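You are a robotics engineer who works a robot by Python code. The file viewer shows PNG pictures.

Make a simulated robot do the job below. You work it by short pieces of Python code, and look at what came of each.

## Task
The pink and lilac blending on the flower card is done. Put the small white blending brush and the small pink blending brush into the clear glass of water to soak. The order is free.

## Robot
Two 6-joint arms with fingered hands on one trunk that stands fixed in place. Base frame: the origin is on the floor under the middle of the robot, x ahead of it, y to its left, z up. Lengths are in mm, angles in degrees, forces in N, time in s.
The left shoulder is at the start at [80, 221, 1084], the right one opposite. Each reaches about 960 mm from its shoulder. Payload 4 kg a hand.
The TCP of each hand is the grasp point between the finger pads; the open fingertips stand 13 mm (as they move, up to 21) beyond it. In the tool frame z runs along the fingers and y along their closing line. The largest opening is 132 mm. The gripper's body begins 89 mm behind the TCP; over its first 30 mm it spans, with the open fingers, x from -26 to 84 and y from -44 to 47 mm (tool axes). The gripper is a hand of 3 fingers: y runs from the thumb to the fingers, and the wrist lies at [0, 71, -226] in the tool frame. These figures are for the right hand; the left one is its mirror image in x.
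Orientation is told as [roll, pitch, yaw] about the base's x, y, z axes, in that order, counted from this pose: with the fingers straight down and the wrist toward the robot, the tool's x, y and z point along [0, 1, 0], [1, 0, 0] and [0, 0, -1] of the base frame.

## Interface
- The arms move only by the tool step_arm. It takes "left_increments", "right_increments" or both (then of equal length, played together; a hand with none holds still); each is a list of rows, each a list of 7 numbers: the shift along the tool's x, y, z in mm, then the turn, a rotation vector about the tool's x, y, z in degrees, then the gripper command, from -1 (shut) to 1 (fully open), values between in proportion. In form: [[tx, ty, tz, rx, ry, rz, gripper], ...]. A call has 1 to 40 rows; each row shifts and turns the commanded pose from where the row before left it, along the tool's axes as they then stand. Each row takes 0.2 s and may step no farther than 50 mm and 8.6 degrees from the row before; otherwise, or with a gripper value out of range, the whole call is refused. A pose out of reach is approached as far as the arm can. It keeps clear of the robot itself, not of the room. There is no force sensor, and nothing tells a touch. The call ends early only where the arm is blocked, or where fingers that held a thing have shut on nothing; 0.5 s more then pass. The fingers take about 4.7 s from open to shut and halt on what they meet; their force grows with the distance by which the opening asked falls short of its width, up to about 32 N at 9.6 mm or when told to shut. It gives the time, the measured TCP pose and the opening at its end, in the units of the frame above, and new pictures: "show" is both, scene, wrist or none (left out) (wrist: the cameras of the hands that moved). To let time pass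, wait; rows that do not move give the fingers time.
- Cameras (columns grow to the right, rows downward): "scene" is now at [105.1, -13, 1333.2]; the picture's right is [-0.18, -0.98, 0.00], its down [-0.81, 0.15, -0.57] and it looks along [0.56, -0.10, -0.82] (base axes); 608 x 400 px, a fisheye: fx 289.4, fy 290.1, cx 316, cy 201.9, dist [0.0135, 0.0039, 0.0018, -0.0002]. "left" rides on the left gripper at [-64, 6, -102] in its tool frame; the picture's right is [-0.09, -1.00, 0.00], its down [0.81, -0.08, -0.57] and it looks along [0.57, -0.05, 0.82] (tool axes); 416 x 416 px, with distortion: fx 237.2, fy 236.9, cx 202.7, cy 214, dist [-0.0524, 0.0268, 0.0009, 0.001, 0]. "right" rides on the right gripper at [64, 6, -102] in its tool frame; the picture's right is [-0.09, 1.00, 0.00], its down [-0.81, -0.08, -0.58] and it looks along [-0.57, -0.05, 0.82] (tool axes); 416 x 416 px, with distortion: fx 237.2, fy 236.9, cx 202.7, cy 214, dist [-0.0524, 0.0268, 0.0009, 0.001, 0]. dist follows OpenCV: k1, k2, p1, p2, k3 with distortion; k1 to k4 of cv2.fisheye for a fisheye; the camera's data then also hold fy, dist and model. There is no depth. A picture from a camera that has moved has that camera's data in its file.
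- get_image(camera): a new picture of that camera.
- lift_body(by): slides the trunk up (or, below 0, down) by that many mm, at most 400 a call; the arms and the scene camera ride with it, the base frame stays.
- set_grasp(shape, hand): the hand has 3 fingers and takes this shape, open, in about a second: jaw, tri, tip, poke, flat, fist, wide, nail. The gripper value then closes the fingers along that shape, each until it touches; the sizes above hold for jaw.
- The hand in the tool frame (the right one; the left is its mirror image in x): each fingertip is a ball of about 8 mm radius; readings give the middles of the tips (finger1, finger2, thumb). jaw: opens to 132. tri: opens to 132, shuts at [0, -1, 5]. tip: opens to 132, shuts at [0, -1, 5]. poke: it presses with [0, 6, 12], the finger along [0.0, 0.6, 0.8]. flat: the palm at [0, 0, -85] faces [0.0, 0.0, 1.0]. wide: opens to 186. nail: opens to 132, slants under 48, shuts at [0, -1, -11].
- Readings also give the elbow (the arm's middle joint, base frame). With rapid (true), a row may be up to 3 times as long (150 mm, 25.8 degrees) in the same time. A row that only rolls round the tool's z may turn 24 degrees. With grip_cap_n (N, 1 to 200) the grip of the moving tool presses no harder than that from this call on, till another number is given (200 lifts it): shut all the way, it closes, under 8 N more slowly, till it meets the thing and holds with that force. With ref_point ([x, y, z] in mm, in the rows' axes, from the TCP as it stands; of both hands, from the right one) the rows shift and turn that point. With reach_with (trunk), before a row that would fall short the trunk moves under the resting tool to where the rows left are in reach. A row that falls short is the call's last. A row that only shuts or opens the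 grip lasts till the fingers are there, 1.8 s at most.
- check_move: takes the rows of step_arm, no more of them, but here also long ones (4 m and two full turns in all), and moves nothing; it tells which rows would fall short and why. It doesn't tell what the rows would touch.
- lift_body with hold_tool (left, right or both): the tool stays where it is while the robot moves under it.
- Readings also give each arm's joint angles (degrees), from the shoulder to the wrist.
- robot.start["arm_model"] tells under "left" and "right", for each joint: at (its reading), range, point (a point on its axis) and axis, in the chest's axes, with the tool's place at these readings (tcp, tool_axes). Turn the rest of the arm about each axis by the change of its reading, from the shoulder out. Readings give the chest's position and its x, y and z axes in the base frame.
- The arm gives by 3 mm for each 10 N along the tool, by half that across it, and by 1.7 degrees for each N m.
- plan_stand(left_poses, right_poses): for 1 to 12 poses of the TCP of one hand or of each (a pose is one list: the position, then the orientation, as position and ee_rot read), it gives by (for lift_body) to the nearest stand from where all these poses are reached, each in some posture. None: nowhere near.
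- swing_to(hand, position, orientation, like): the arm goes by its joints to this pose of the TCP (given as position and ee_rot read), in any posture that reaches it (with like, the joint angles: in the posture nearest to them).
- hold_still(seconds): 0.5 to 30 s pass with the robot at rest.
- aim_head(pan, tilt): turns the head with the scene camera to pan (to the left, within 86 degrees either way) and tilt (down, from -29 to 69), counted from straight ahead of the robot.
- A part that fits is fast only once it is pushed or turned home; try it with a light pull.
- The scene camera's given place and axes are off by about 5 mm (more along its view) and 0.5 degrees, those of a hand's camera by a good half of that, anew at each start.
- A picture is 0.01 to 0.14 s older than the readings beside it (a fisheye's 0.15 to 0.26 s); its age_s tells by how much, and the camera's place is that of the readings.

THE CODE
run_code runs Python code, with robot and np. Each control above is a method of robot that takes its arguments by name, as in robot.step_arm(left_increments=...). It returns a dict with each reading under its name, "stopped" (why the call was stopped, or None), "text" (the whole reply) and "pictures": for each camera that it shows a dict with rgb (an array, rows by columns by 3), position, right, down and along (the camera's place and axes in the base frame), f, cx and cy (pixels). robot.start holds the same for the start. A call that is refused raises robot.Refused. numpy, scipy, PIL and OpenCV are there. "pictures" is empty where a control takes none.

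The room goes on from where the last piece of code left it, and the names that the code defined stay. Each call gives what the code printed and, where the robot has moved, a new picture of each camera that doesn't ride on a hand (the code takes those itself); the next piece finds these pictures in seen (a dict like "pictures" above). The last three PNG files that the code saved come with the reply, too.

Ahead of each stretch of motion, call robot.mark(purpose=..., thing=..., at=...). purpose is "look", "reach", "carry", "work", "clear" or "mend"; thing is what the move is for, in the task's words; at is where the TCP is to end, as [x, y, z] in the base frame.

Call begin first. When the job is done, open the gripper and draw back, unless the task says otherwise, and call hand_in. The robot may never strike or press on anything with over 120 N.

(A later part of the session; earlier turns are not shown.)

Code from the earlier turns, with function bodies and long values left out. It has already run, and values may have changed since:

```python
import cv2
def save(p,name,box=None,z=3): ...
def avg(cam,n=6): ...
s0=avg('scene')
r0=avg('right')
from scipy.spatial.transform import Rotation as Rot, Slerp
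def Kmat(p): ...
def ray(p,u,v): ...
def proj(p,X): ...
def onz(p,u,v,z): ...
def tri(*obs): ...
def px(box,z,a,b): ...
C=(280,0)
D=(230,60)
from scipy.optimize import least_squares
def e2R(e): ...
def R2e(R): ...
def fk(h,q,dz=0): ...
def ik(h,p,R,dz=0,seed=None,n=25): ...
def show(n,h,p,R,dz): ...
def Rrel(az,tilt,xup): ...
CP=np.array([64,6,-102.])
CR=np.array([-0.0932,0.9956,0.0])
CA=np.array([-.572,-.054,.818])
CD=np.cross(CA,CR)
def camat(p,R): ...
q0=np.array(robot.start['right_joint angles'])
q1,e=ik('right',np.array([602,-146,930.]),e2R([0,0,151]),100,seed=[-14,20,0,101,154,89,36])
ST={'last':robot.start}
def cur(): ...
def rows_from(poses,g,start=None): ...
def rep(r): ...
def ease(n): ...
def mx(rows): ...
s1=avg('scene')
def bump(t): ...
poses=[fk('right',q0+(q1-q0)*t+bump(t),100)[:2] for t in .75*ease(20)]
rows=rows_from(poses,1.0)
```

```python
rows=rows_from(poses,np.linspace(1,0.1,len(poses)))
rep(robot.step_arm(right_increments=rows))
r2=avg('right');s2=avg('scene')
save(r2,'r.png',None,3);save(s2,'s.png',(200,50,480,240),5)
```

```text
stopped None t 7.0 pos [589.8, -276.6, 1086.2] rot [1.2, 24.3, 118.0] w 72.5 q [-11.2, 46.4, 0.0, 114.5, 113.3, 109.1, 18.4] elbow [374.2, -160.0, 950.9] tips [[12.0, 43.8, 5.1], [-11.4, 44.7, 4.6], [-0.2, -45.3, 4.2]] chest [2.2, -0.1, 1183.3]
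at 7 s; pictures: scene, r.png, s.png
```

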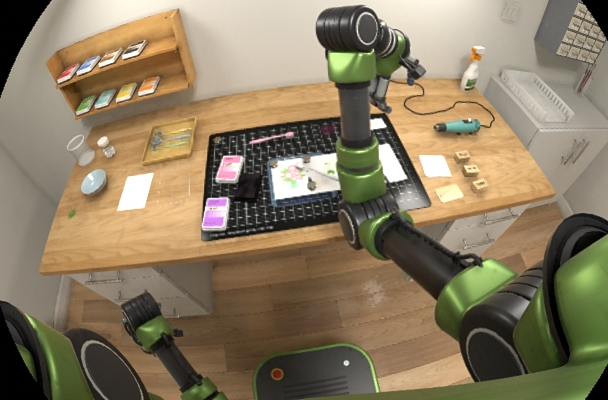

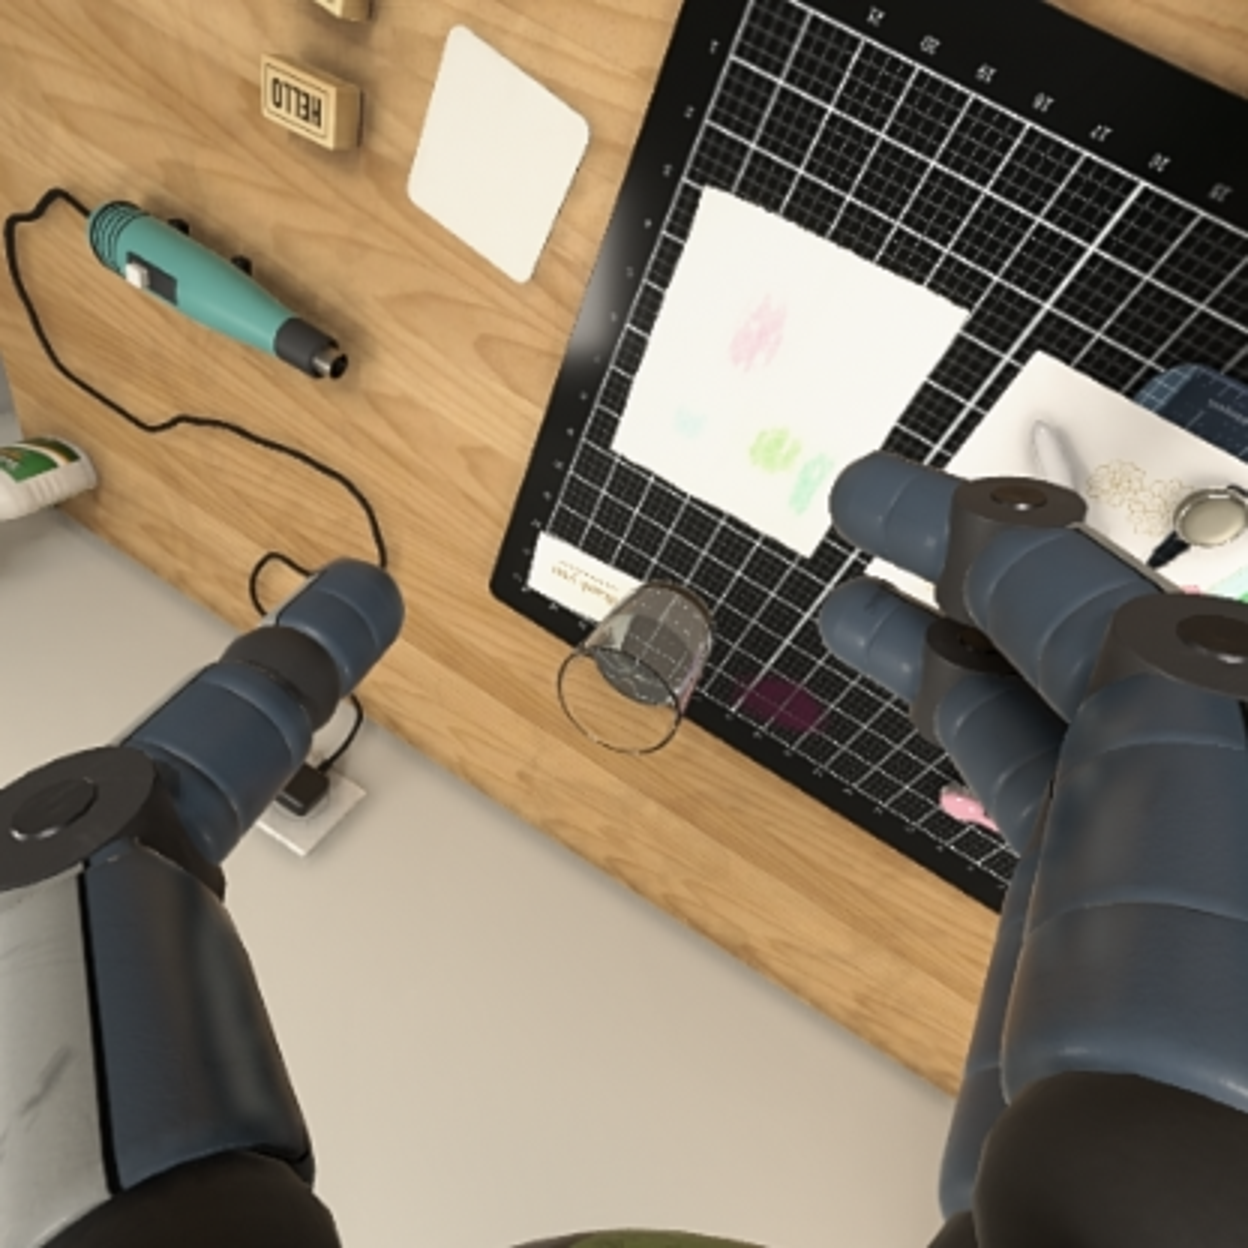

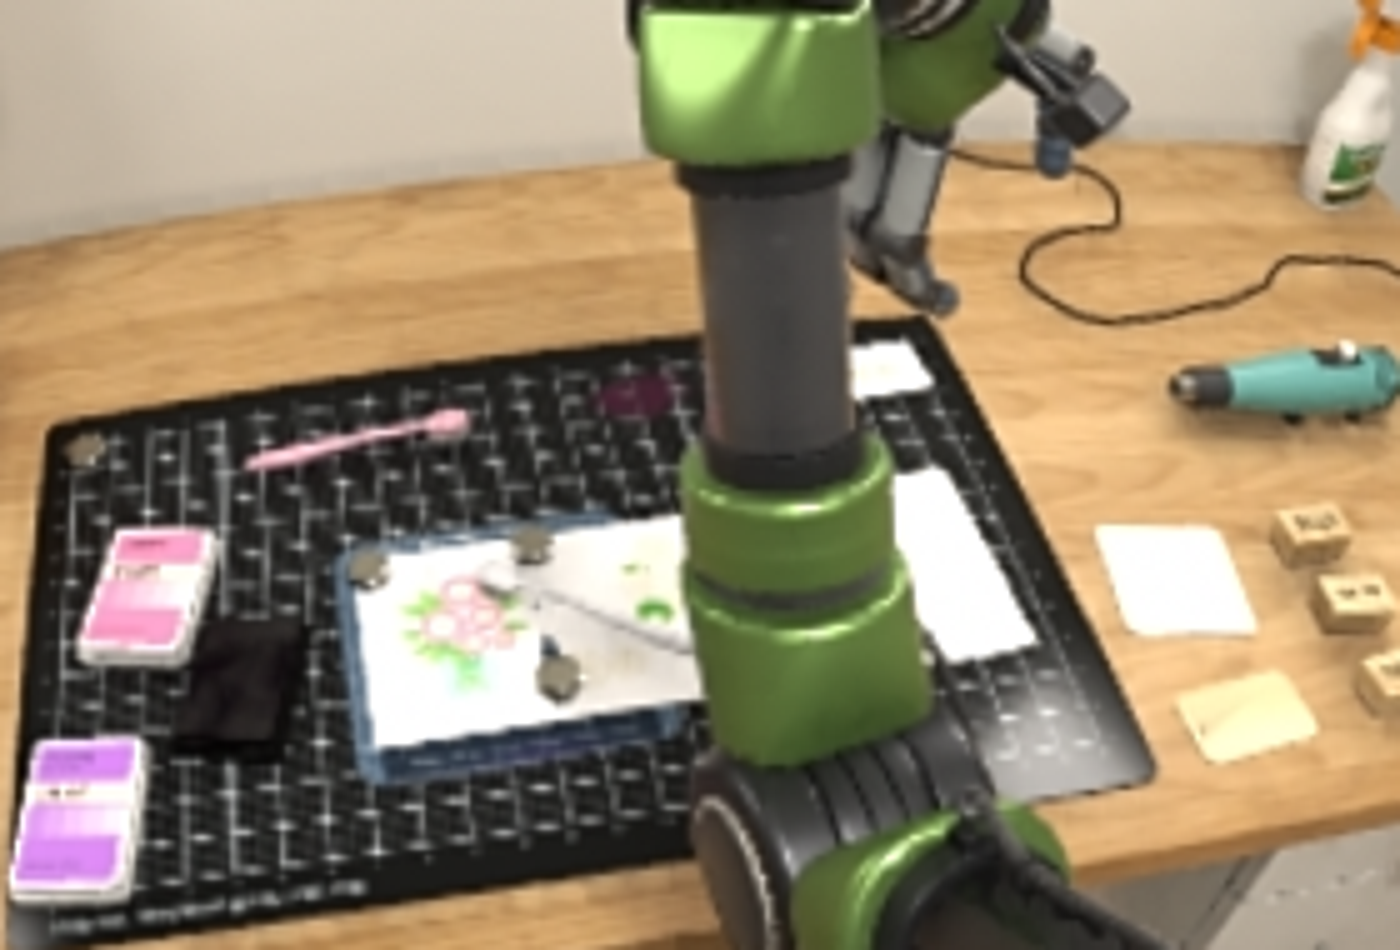

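```python
save(r2,'a.png',(170,180,260,265),12)
save(r2,'b.png',(280,40,416,210),7)
save(s1,'c.png',(300,90,440,215),9)
Z=(0,0)
for n,q in [('16/edge',(1141,183)),('17',(1084,152)),('18',(1027,122)),('19',(971,94)),('20',(915,66)),('21',(861,37))]:
    print(n,onz(r2,*px(Z,3,*q),805))
print([onz(r0,*px(C,8,*q),805) for q in [(549,57),(513,232),(483,387),(604,376)]])
print('card corner',tri((r2,*px(Z,3,1039,350)),(s0,*px(D,9,1127,935))))
print('tail',tri((r2,*px(Z,3,1039,421)),(s0,*px(D,9,1035,858))))
print('pinkhead',tri((r2,*px(Z,3,940,795)),(s0,*px(D,9,560,438))))
```

```text
16/edge [ 505.1  -207.11  805.  ]
17 [ 504.7  -231.41  805.  ]
18 [ 504.56 -255.87  805.  ]
19 [ 504.8  -279.98  805.  ]
20 [ 505.04 -304.5   805.  ]
21 [ 504.74 -328.9   805.  ]
[array([ 496.33, -101.2 ,  805.  ]), array([ 496.43, -126.01,  805.  ]), array([ 496.67, -150.18,  805.  ]), array([ 519.9 , -150.52,  805.  ])]
card corner (array([ 569.5, -196.5,  796.5]), [0.5, 0.5])
tail (array([ 593.6, -176.5,  805.1]), [1.0, 1.0])
pinkhead (array([809.4, -68.3, 807.5]), [0.5, 0.5])
at 7 s; pictures: a.png, b.png, c.png
```

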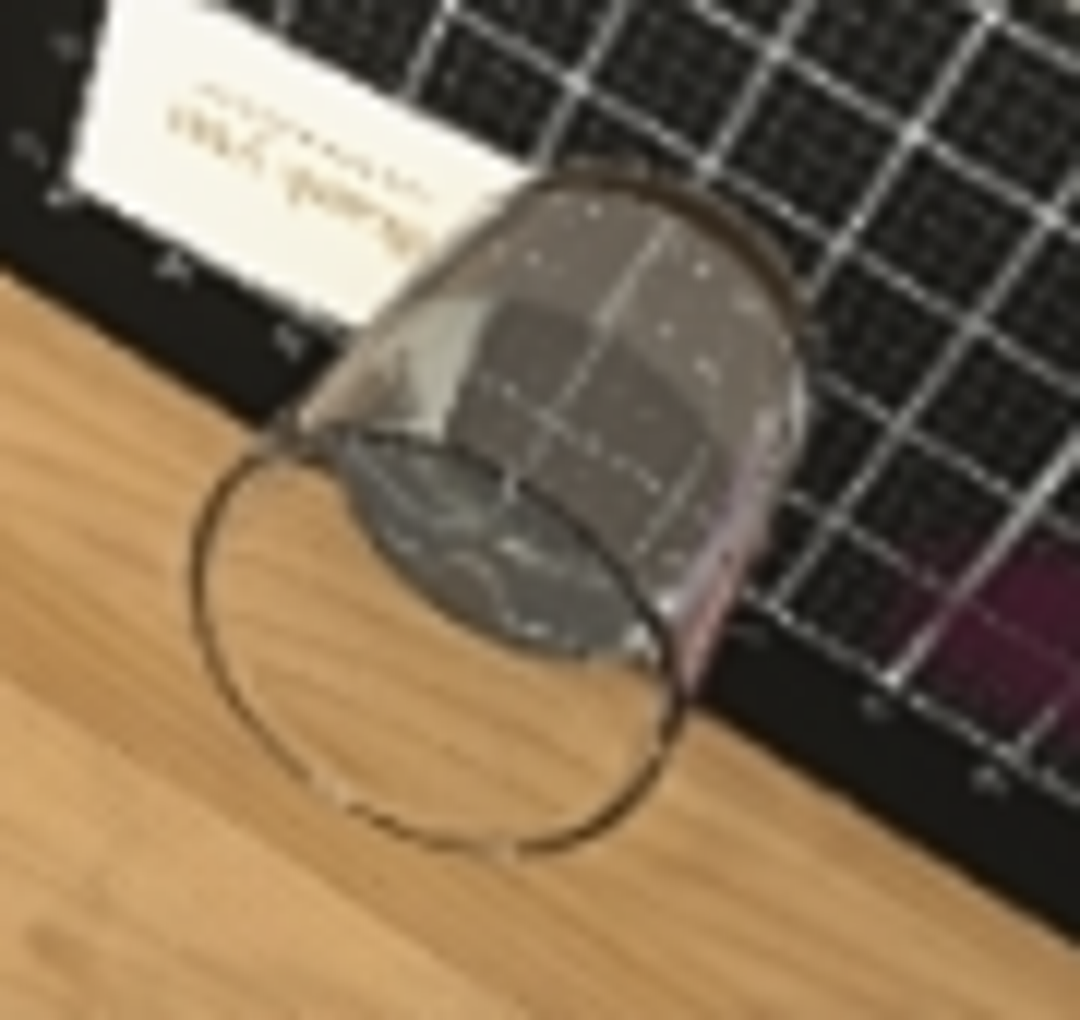

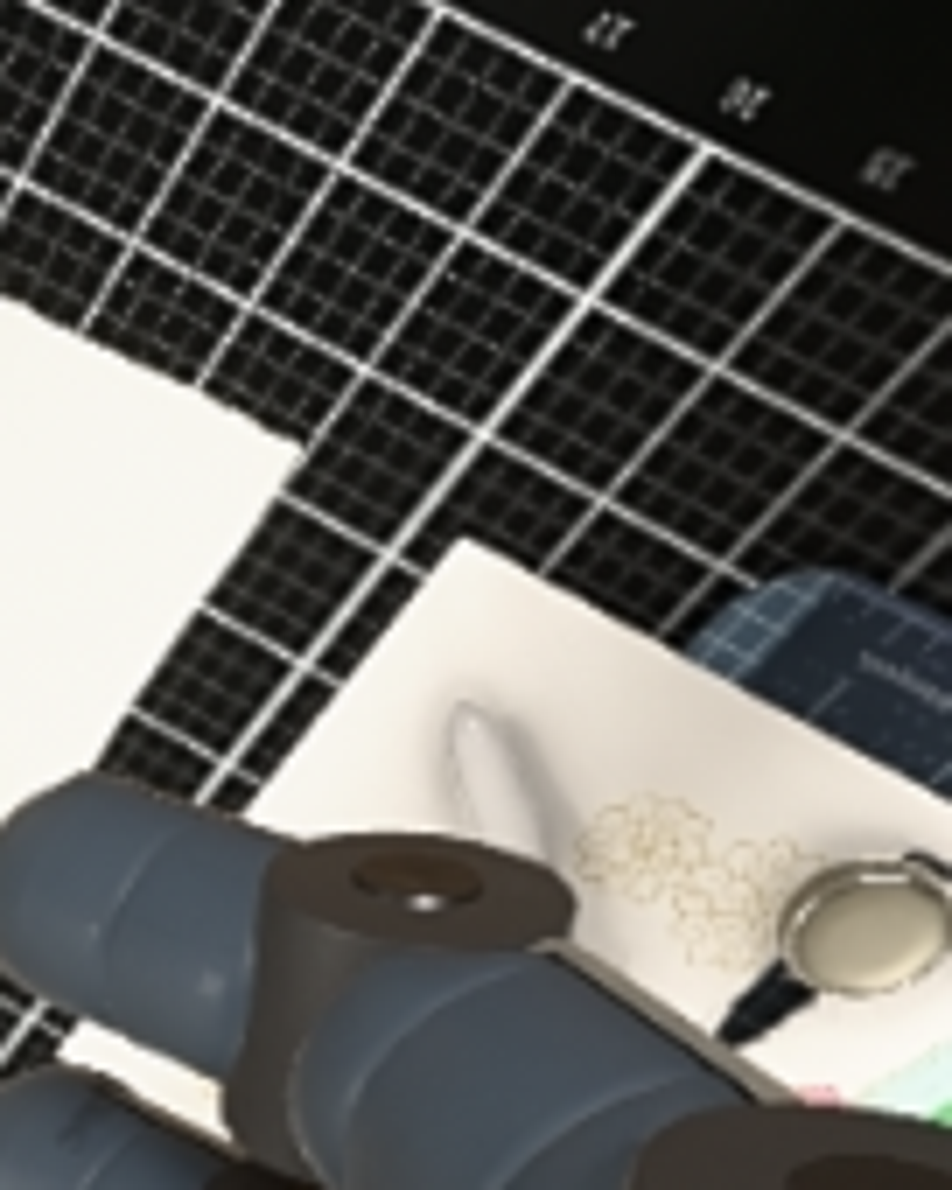

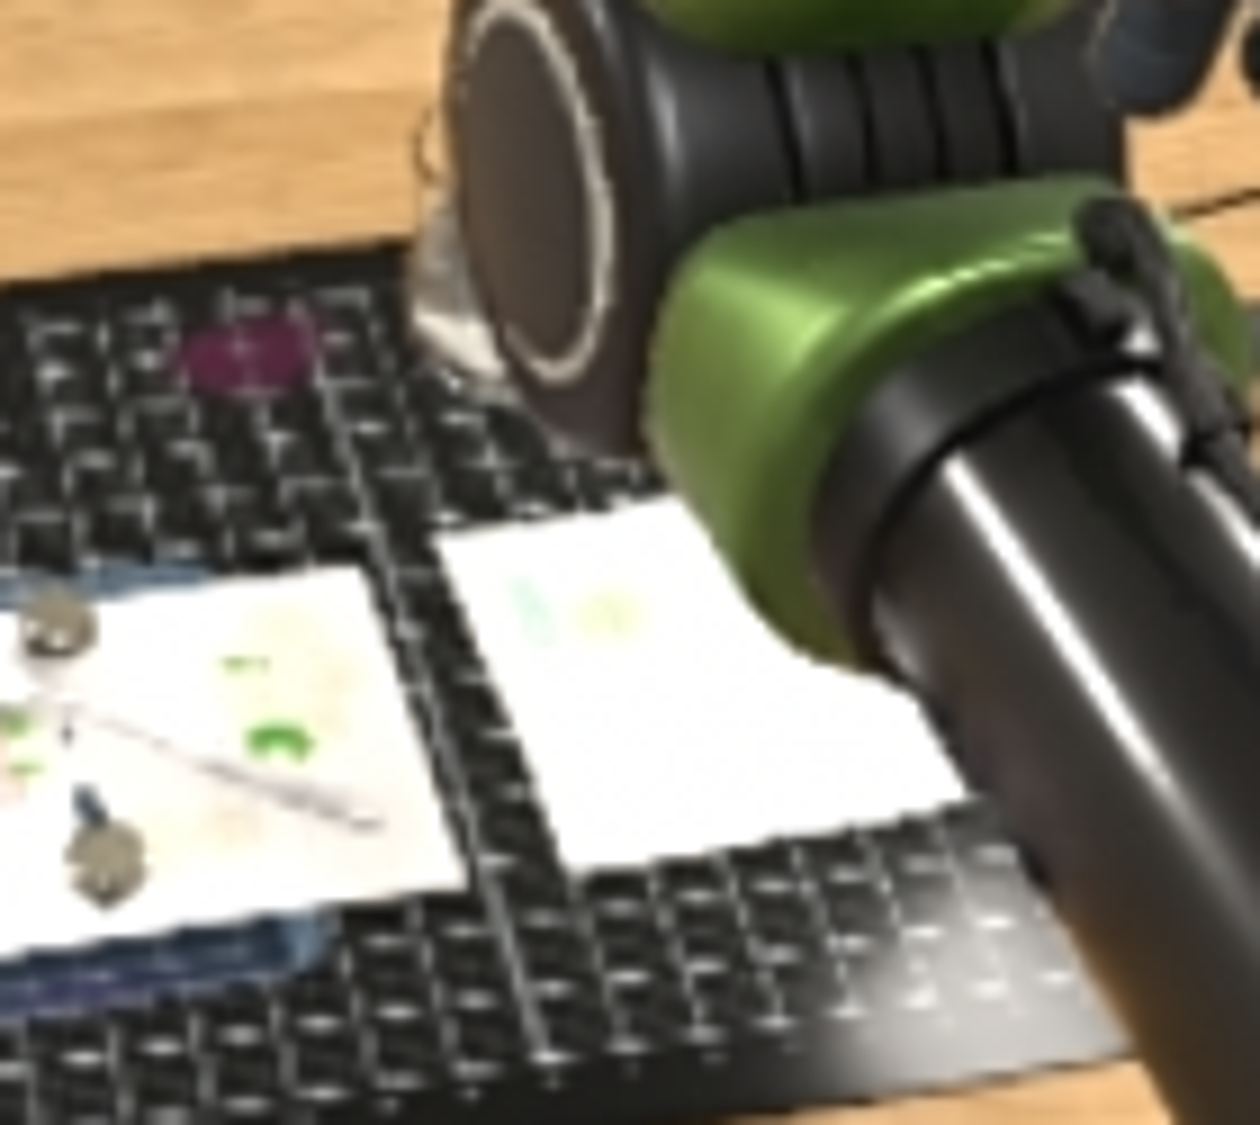

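```python
G=(170,180)
rimpx=[(197,590),(215,500),(270,452),(370,436),(470,455),(560,510),(630,580),(672,660),(675,720),(640,790),(570,843),(440,845),(360,812),(280,755),(220,670)]
def fitc(P):
    P=np.array(P)[:,:2];A_=np.c_[2*P,np.ones(len(P))];s=np.linalg.lstsq(A_,(P**2).sum(1),rcond=None)[0];r=np.sqrt(s[2]+s[0]**2+s[1]**2);return s[:2],round(r,1),round(np.std(np.linalg.norm(P-s[:2],axis=1)),2)
for z in (870,880,890,900): print(z,fitc([onz(r2,*px(G,12,*q),z) for q in rimpx]))
print('base',fitc([onz(r2,*px(G,12,*q),790) for q in [(530,180),(580,157),(640,160),(700,183),(760,232),(803,300),(812,360)]]))
def gw(w): return float(np.clip(w/66.-1,-1,1))
def qnow(): return np.array(ST['last']['right_joint angles'],float)
def line(p2,R2,n,start=None):
    p,R=start if start is not None else cur();sl=Slerp([0,1],Rot.from_matrix([R,R2]))
    return [(p+(np.array(p2,float)-p)*t,sl(min(t,1)).as_matrix()) for t in ease(n)]
tgt=np.array([614,-147.5,885.]);Rw=e2R([0,0,150.5])
poses=line(tgt,Rw,10);rows=rows_from(poses,np.linspace(.1,gw(50),10));print(mx(rows))
c=robot.check_move(right_increments=rows)['text'];print(c)
if c.startswith('every'):
    robot.mark(purpose='reach',thing='small white blending brush',at=list(tgt))
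    rep(robot.step_arm(right_increments=rows))
    r3=avg('right');s3=avg('scene');save(r3,'r.png',None,3)
```

```text
870 (array([ 832.  , -276.55]), np.float64(40.7), np.float64(0.58))
880 (array([ 821.55, -276.09]), np.float64(39.3), np.float64(0.56))
890 (array([ 811.11, -275.63]), np.float64(38.0), np.float64(0.54))
900 (array([ 800.67, -275.17]), np.float64(36.7), np.float64(0.52))
base (array([ 817.04, -277.99]), np.float64(31.1), np.float64(0.36))
(10, np.float64(29.8), np.float64(5.0))
every row is in reach
right fingertips at the last pose, as now bent (base frame): [[568.0, -135.0, 878.0], [580.0, -114.0, 878.0], [652.0, -169.0, 879.0]]
stopped None t 9.4 pos [611.5, -146.7, 884.4] rot [0.5, 0.0, 150.3] w 49.6 q [-13.2, 31.0, 0.0, 107.2, 152.8, 105.0, 27.8] elbow [298.7, -167.2, 884.8] tips [[11.9, 32.7, 4.8], [-11.2, 32.3, 4.6], [0.4, -33.6, 4.0]] chest [2.1, -0.0, 1183.3]
at 9 s; pictures: scene, r.png
```

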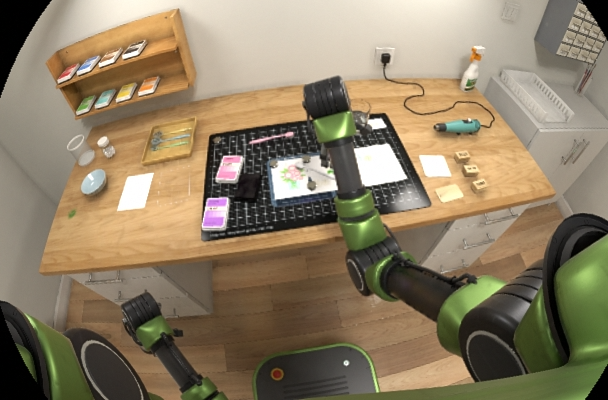

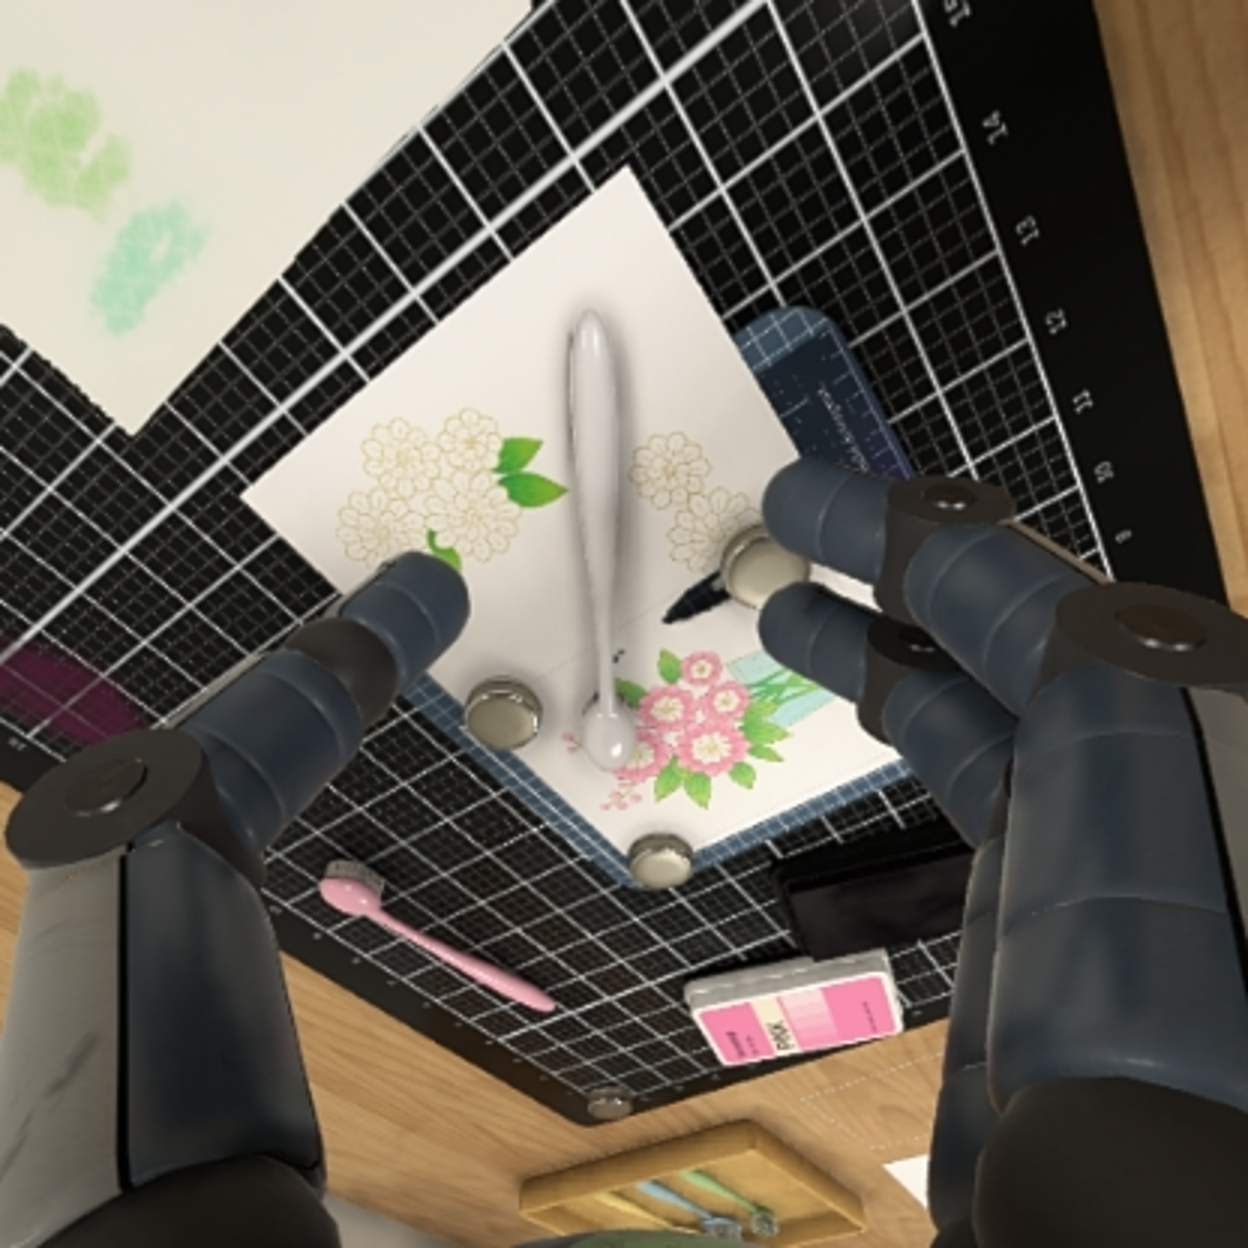

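```python
from scipy.ndimage import map_coordinates, gaussian_filter1d
def rect(p,x0,x1,y0,y1,z,s):
    xs=np.arange(x1,x0,-s);ys=np.arange(y1,y0,-s);X,Y=np.meshgrid(xs,ys,indexing='ij')
    q=proj(p,np.c_[X.ravel(),Y.ravel(),np.full(X.size,z)]).astype(np.float32).reshape(*X.shape,2)
    return cv2.remap(p['rgb'],q[...,0],q[...,1],cv2.INTER_CUBIC),xs,ys
def gridobs(p,x0=504.7,y0=-204.8,z=789):
    out=[]
    for i in range(0,15):
        for j in range(-6,16):
            X=np.array([x0+25.4*i,y0+25.4*j,z])
            if (X-p['position'])@p['along']/np.linalg.norm(X-p['position'])<.6: continue
            u=proj(p,X)[0]
            if not(12<u[0]<404 and 8<u[1]<404): continue
            im,xs,ys=rect(p,X[0]-10,X[0]+10,X[1]-10,X[1]+10,z,.25)
            g=im.mean(2)
            if np.abs(im[...,0].astype(float)-im[...,2]).max()>22 or np.median(g)>75: continue
            a=gaussian_filter1d(g.mean(1),2);b=gaussian_filter1d(g.mean(0),2)
            ia,ib=a.argmax(),b.argmax()
            if not(18<ia<62 and 18<ib<62): continue
            if a[ia]-max(a[ia-12],a[ia+12])<18 or b[ib]-max(b[ib-12],b[ib+12])<18: continue
            out.append((i,j,*proj(p,[xs[ia],ys[ib],z])[0]))
    return np.array(out)
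obs=[(p,gridobs(p)) for p in (r0,r2,r3)];print([len(o) for _,o in obs])
def corr(p,c):
    M=np.stack([p['right'],p['down'],p['along']],1);M2=M@Rot.from_rotvec(np.radians(c[3:6])).as_matrix()
    q=dict(p);q.update(position=p['position']+M@c[:3],right=M2[:,0],down=M2[:,1],along=M2[:,2]);return q
def gpts(o,m):
    c,s=np.cos(np.radians(m[3])),np.sin(np.radians(m[3]));a,b=o[:,0]*m[4],o[:,1]*m[5]
    return np.c_[m[0]+c*a-s*b,m[1]+s*a+c*b,np.full(len(o),m[2])]
def bundle(obs):
    def f(x):
        r=[x[6:9]/3,x[9:12]/.3]
        for k,(p,o) in enumerate(obs):
            e=x[12+6*k:18+6*k]
            r+=[((proj(corr(p,x[6:12]+e),gpts(o,x))-o[:,2:])/.3).ravel(),e[:3]/.5,e[3:]/.1]
        return np.concatenate(r)
    s=least_squares(f,np.r_[504.7,-204.8,789,0,25.4,25.4,np.zeros(6+6*len(obs))],loss='soft_l1')
    print(s.x[:12],'sd',np.sqrt(np.diag(np.linalg.inv(s.jac.T@s.jac)))[:12],'med',np.median(np.abs(s.fun)));return s.x
xb=bundle(obs)
for p,o in obs: print(np.array([[a,b,*onz(p,u,v,789)[:2]] for a,b,u,v in o])[::4])
```

```text
[3, 65, 83]
[ 505.02 -202.86  788.24   -0.15   25.34   25.32   -0.98    1.52    0.82    0.07    0.18    0.13] sd [0.76 0.86 2.75 0.25 0.15 0.15 1.13 1.4  1.68 0.09 0.16 0.21] med 0.1703561102844257
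[[   0.      3.    503.68 -125.6 ]]
[[   0.     -5.    504.2  -330.57]
 [   0.     -1.    504.45 -229.47]
 [   1.     -5.    529.35 -330.57]
 [   1.     -1.    529.6  -229.47]
 [   2.     -6.    554.5  -355.72]
 [   2.     -2.    554.75 -254.87]
 [   4.      0.    605.31 -204.56]
 [   9.      0.    731.83 -204.81]
 [  10.     -3.    757.23 -280.76]
 [  11.     -6.    782.63 -356.72]
 [  11.      0.    782.38 -204.81]
 [  12.     -1.    808.03 -230.46]
 [  12.      3.    807.79 -128.85]
 [  13.      2.    833.19 -154.75]
 [  13.      8.    832.7    -2.84]
 [  14.      4.    858.35 -104.2 ]
 [  14.      8.    858.1    -2.84]]
[[   0.      1.    504.48 -178.89]
 [   0.      5.    504.72  -78.28]
 [   1.      3.    529.62 -128.58]
 [   2.      1.    554.77 -178.89]
 [   5.     14.    630.94  148.04]
 [   7.      0.    681.01 -204.55]
 [   8.      0.    706.4  -204.55]
 [   9.     -1.    731.54 -229.7 ]
 [   9.      4.    731.78 -103.46]
 [   9.     10.    732.02   47.93]
 [  10.      0.    757.18 -204.56]
 [  10.      6.    757.42  -52.92]
 [  10.     10.    757.41   47.92]
 [  11.      1.    782.57 -179.41]
 [  11.      7.    782.56  -27.52]
 [  11.     11.    782.79   73.31]
 [  11.     15.    783.03  173.89]
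 [  12.      8.    808.19   -2.63]
 [  13.      5.    833.59  -78.58]
 [  13.     15.    833.81  174.38]
 [  14.      9.    858.97   23.  ]]
at 9 s; pictures: none, as the robot has not moved
```

```python
cc=xb[6:12]
r2c=corr(r2,cc);r3c=corr(r3,cc)
Bb=(280,40)
print('card corner',tri((r2c,*px(Bb,7,463,538)),(r3c,*px(Z,3,627,165))))
print('card corner2',tri((r2c,*px(Bb,7,55,1056)),(r3c,*px(Z,3,240,497))))
print('tail',tri((r2c,*px(Bb,7,462,702)),(r3c,*px(Z,3,590,309))))
print('flower',tri((r2c,*px(Bb,7,645,848)),(r3c,*px(Z,3,670,469))))
print('mag',tri((r2c,*px(Bb,7,872,935)),(r3c,*px(Z,3,769,573))))
print('pink head',tri((r2c,*px(Z,3,940,795)),(r3c,*px(Z,3,320,884))))
p,R=cur()
print('tips px*3',proj(r3c,[p+R@np.array(t) for t in ST['last']['right_fingertips']])*3+1)
save(r3,'a.png',(150,90,260,270),7)
save(r3,'b.png',(95,275,195,345),12)
save(s3,'c.png',(330,85,400,145),14)
```

```text
card corner (array([ 571.6, -194.7,  794.1]), [0.1, 0.1])
card corner2 (array([ 713.4, -192.9,  788.3]), [0.2, 0.2])
tail (array([ 596.1, -174.9,  797. ]), [0.1, 0.1])
flower (array([ 602.4, -128.2,  797.1]), [0.4, 0.4])
mag (array([595.1, -85.2, 800.1]), [0.0, 0.0])
pink head (array([810.7, -66.9, 806.9]), [0.4, 0.4])
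tips px*3 [[797.98 509.98]
 [789.02 627.82]
 [415.17 605.75]]
at 9 s; pictures: a.png, b.png, c.png
```

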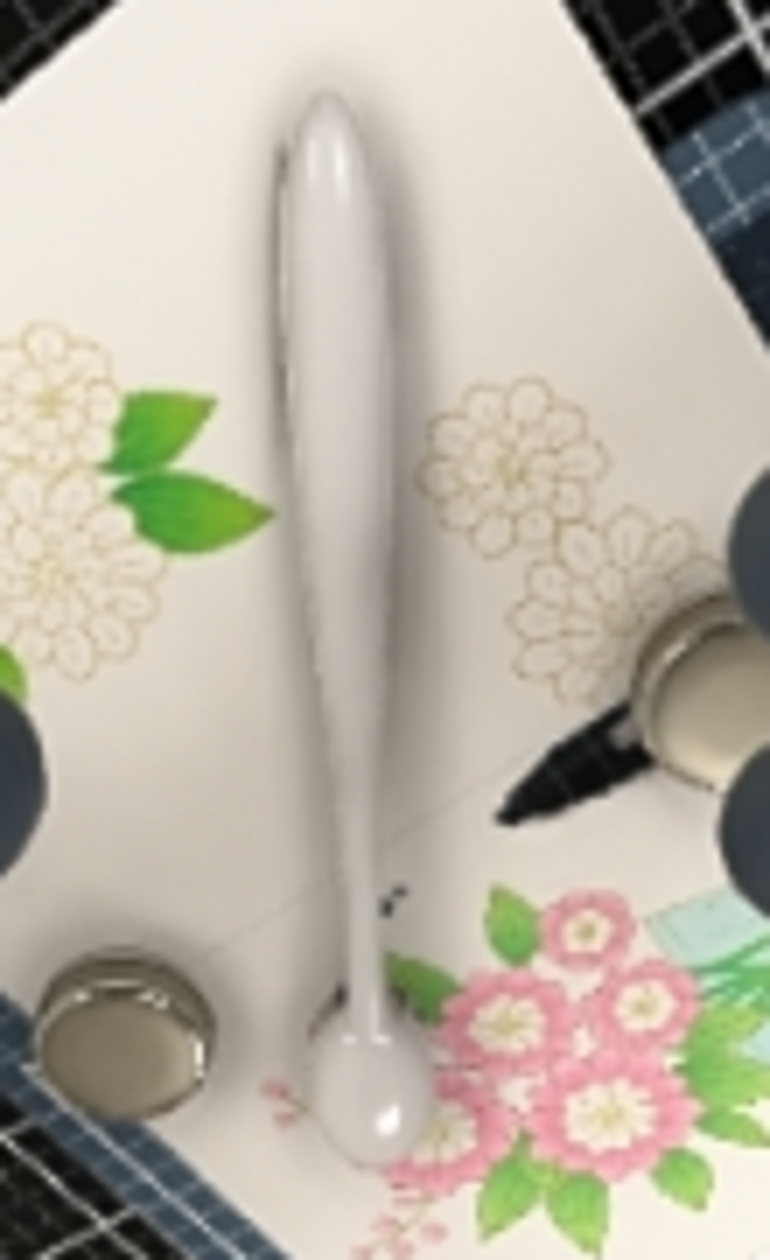

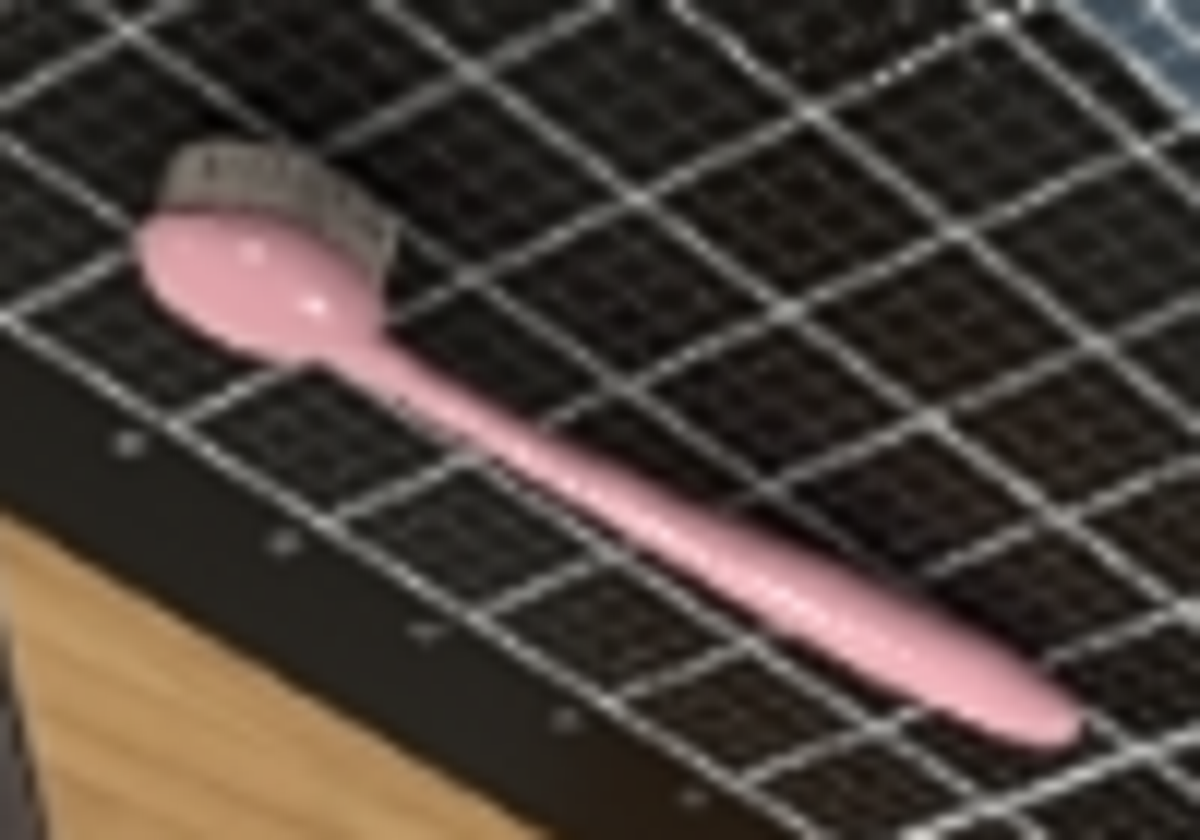

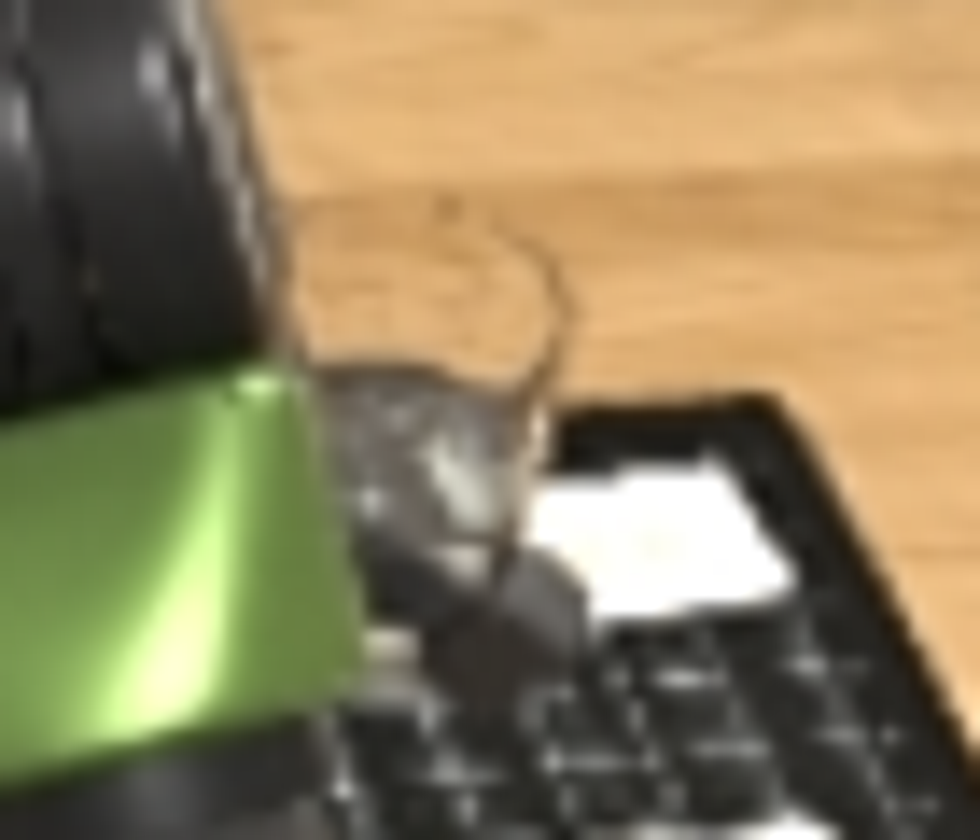

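```python
W=(150,90)
for z in np.arange(789,800,1.):
    a,_,_=rect(r2c,588,612,-140,-100,z,.5);b,_,_=rect(r3c,588,612,-140,-100,z,.5)
    a=a[...,2].astype(np.float32);b=cv2.GaussianBlur(b[...,2].astype(np.float32),(0,0),1);a-=cv2.GaussianBlur(a,(0,0),5);b-=cv2.GaussianBlur(b,(0,0),5)
    print(z,round(np.corrcoef(a.ravel(),b.ravel())[0,1],2),end='; ')
wt=onz(r3c,*px(W,7,327,92),797);wh=onz(r3c,*px(W,7,374,1168),812);print('\n',wt,wh,np.linalg.norm(wh-wt),np.degrees(np.arctan2(*(wh-wt)[[1,0]])))
for v,a,b,z in [(150,297,362,798),(220,284,380,799),(300,283,390,800),(400,289,393,801),(500,299,391,802),(600,316,387,803),(700,333,380,805),(850,349,378,807),(1095,313,431,811)]:
    P,Q=onz(r3c,*px(W,7,a,v),z),onz(r3c,*px(W,7,b,v),z);print((P+Q)/2,'s',np.linalg.norm((P+Q)/2-wt).round(),'w',np.linalg.norm(P-Q).round(1))
PB=(95,275)
pt=onz(r3c,*px(PB,12,1080,735),792);ph=onz(r3c,*px(PB,12,137,235),807);print(pt,ph,np.linalg.norm(ph-pt),np.degrees(np.arctan2(*(ph-pt)[[1,0]])))
print('bristle foot',onz(r3c,*px(PB,12,300,148),788.5))
for z in (878,883,888): print(z,fitc([onz(r2c,*px(G,12,*q),z) for q in rimpx]))
print('base',fitc([onz(r2c,*px(G,12,*q),789) for q in [(530,180),(580,157),(640,160),(700,183),(760,232),(803,300),(812,360)]]))
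```

```text
789.0 0.67; 790.0 0.7; 791.0 0.71; 792.0 0.73; 793.0 0.73; 794.0 0.73; 795.0 0.72; 796.0 0.72; 797.0 0.72; 798.0 0.73; 799.0 0.71; 
 [ 596.22 -175.04  797.  ] [674.27 -55.4  812.  ] 143.63042937317303 56.8809877013555
[ 599.3  -170.31  798.  ] s 6.0 w 7.0
[ 603.19 -164.43  799.  ] s 13.0 w 10.5
[ 607.68 -157.33  800.  ] s 21.0 w 11.9
[ 613.71 -148.05  801.  ] s 32.0 w 11.9
[ 620.14 -138.27  802.  ] s 44.0 w 10.8
[ 626.72 -127.72  803.  ] s 57.0 w 8.6
[ 633.57 -117.04  805.  ] s 69.0 w 5.8
[645.07 -99.28 807.  ] s 91.0 w 3.8
[666.78 -66.55 811.  ] s 130.0 w 16.8
[809.42  86.44 792.  ] [810.68 -67.06 807.  ] 154.23919793688702 -89.5315472463839
bristle foot [808.36 -53.71 788.5 ]
878 (array([ 824.56, -275.47]), np.float64(39.5), np.float64(0.52))
883 (array([ 819.37, -275.25]), np.float64(38.9), np.float64(0.52))
888 (array([ 814.17, -275.04]), np.float64(38.2), np.float64(0.51))
base (array([ 818.67, -277.08]), np.float64(31.2), np.float64(0.37))
at 9 s; pictures: none, as the robot has not moved
```

```python
Rw=e2R([0,0,147]);gp=np.array([612.0,-150.6,807.])
robot.mark(purpose='reach',thing='small white blending brush',at=list(gp))
rows=rows_from(line(gp+[0,0,20],Rw,6),np.linspace(gw(44),gw(32),6));print(mx(rows))
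rep(robot.step_arm(right_increments=rows))
r4=avg('right');r4c=corr(r4,cc);save(r4,'r.png',None,3)
obs.append((r4,gridobs(r4)));print(len(obs[-1][1]));xb=bundle(obs)
```

```text
(6, np.float64(11.7), np.float64(0.7))
stopped None t 11.9 pos [613.2, -150.7, 824.1] rot [-0.4, -0.3, 147.0] w 31.1 q [-12.7, 25.8, 0.0, 103.8, 152.7, 98.2, 34.3] elbow [273.6, -179.1, 860.8] tips [[12.3, 24.5, 5.0], [-12.0, 24.2, 5.4], [-0.3, -24.4, 3.9]] chest [2.0, -0.1, 1183.3]
58
[ 504.93 -202.91  788.28   -0.14   25.39   25.38   -1.6     1.94    0.27    0.09    0.18    0.15] sd [0.74 0.79 2.37 0.24 0.1  0.1  0.97 1.42 1.68 0.07 0.15 0.2 ] med 0.16669258867992198
at 12 s; pictures: scene, r.png
```

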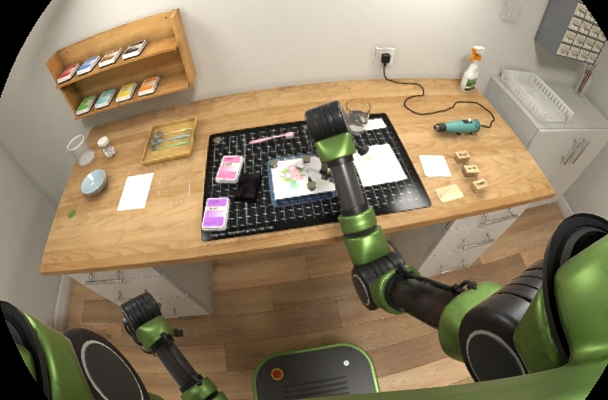

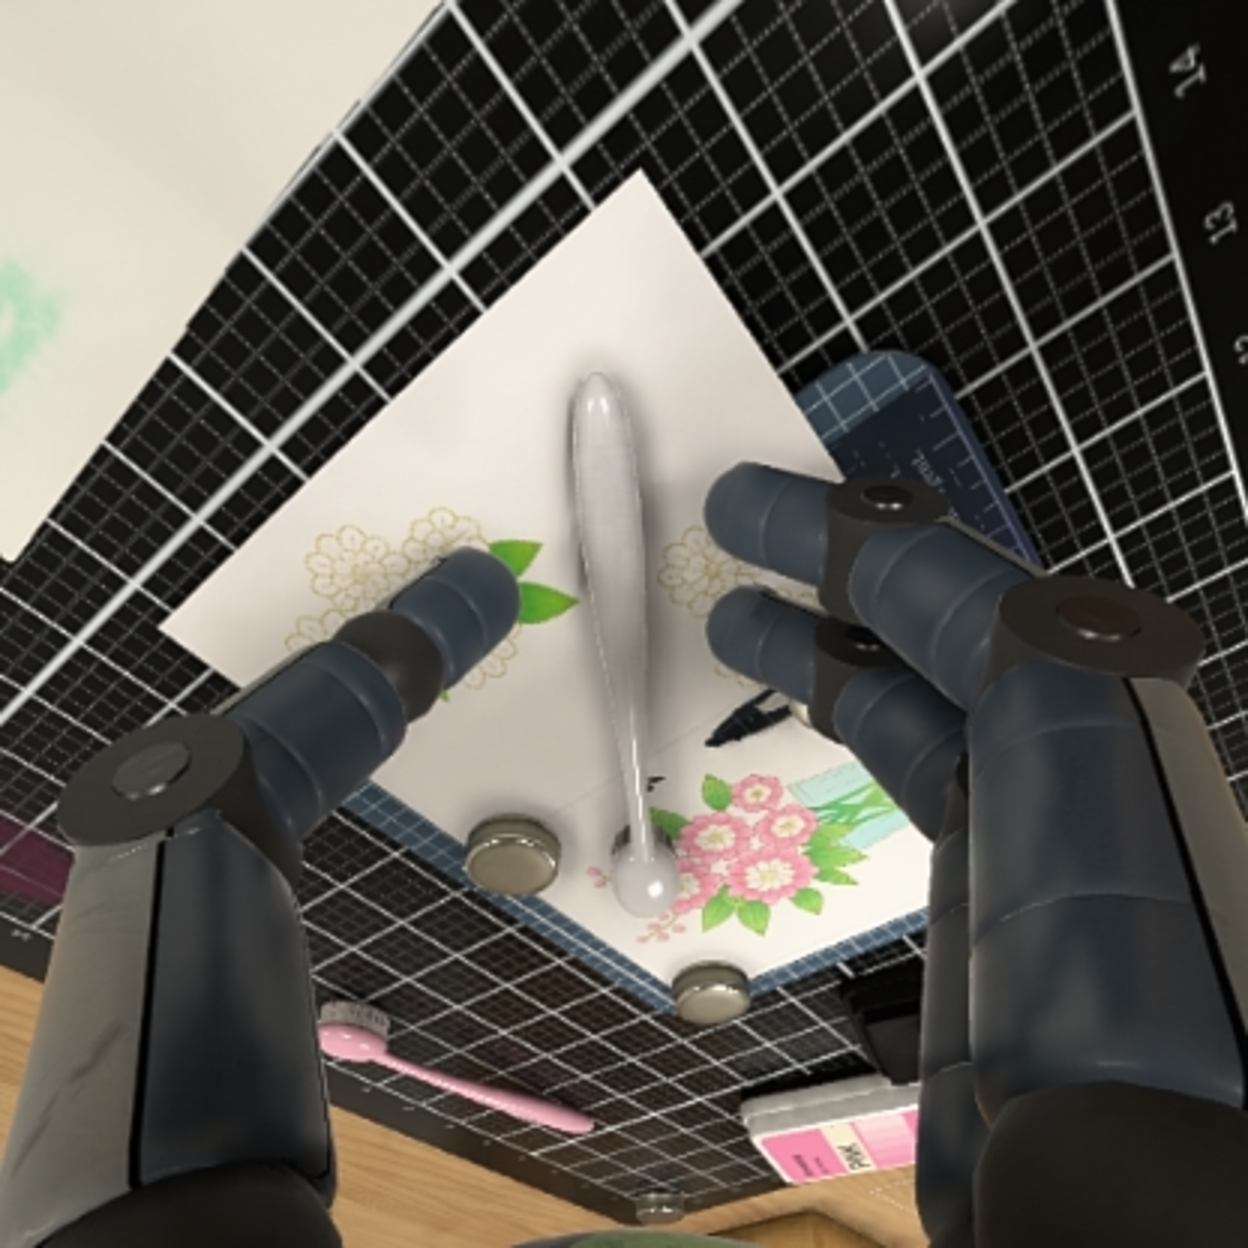

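```python
cc=xb[6:12]
r2c=corr(r2,cc+xb[18:24]);r3c=corr(r3,cc+xb[24:30]);r4c=corr(r4,cc+xb[30:36])
for n,a,b in [('corner',(627,165),(640,168)),('corner2',(240,497),(159,627)),('leaf',(567,490),(579,602)),('leaf2',(543,440),(543,541)),('dot',(665,621),(707,744)),('tail',(590,309),(596,372)),('head',(610,770),(647,917)),('pinktail',(555,1008),(594,1127)),('flower',(712,747),(769,875))]:
    print(n,tri((r3c,*px(Z,3,*a)),(r4c,*px(Z,3,*b))))
for z in np.arange(787,798,1.):
    a,_,_=rect(r3c,615,655,-65,-20,z,.5);b,_,_=rect(r4c,615,655,-65,-20,z,.5)
    print(z,round(np.corrcoef(a[...,2].ravel(),b[...,2].ravel())[0,1],3),end='; ')
p,R=cur()
print('\ntips px*3',proj(r4c,[p+R@np.array(t) for t in ST['last']['right_fingertips']])*3+1)
s4=avg('scene')
save(r4,'a.png',(140,110,270,240),8)
save(r4,'b.png',(100,320,210,390),12)
save(s4,'c.png',(330,85,400,145),14)
```

```text
corner (array([ 571.6, -194.6,  791.7]), [0.1, 0.1])
corner2 (array([ 712.4, -193.2,  790.3]), [0.1, 0.1])
leaf (array([ 630.5, -139. ,  793.9]), [0.2, 0.2])
leaf2 (array([ 628. , -153.9,  790.7]), [0.1, 0.1])
dot (array([632.8, -83.8, 791.9]), [0.4, 0.4])
tail (array([ 596.8, -174.5,  793. ]), [0.0, 0.0])
head (array([677.7, -50.9, 806.7]), [0.2, 0.2])
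pinktail (array([809.9,  87.2, 791.8]), [0.0, 0.0])
flower (array([648.1, -27.5, 792.9]), [0.3, 0.3])
787.0 0.742; 788.0 0.8; 789.0 0.861; 790.0 0.917; 791.0 0.959; 792.0 0.978; 793.0 0.97; 794.0 0.936; 795.0 0.882; 796.0 0.81; 797.0 0.732; 
tips px*3 [[750.96 504.37]
 [746.4  626.59]
 [469.33 598.37]]
at 12 s; pictures: a.png, b.png, c.png
```

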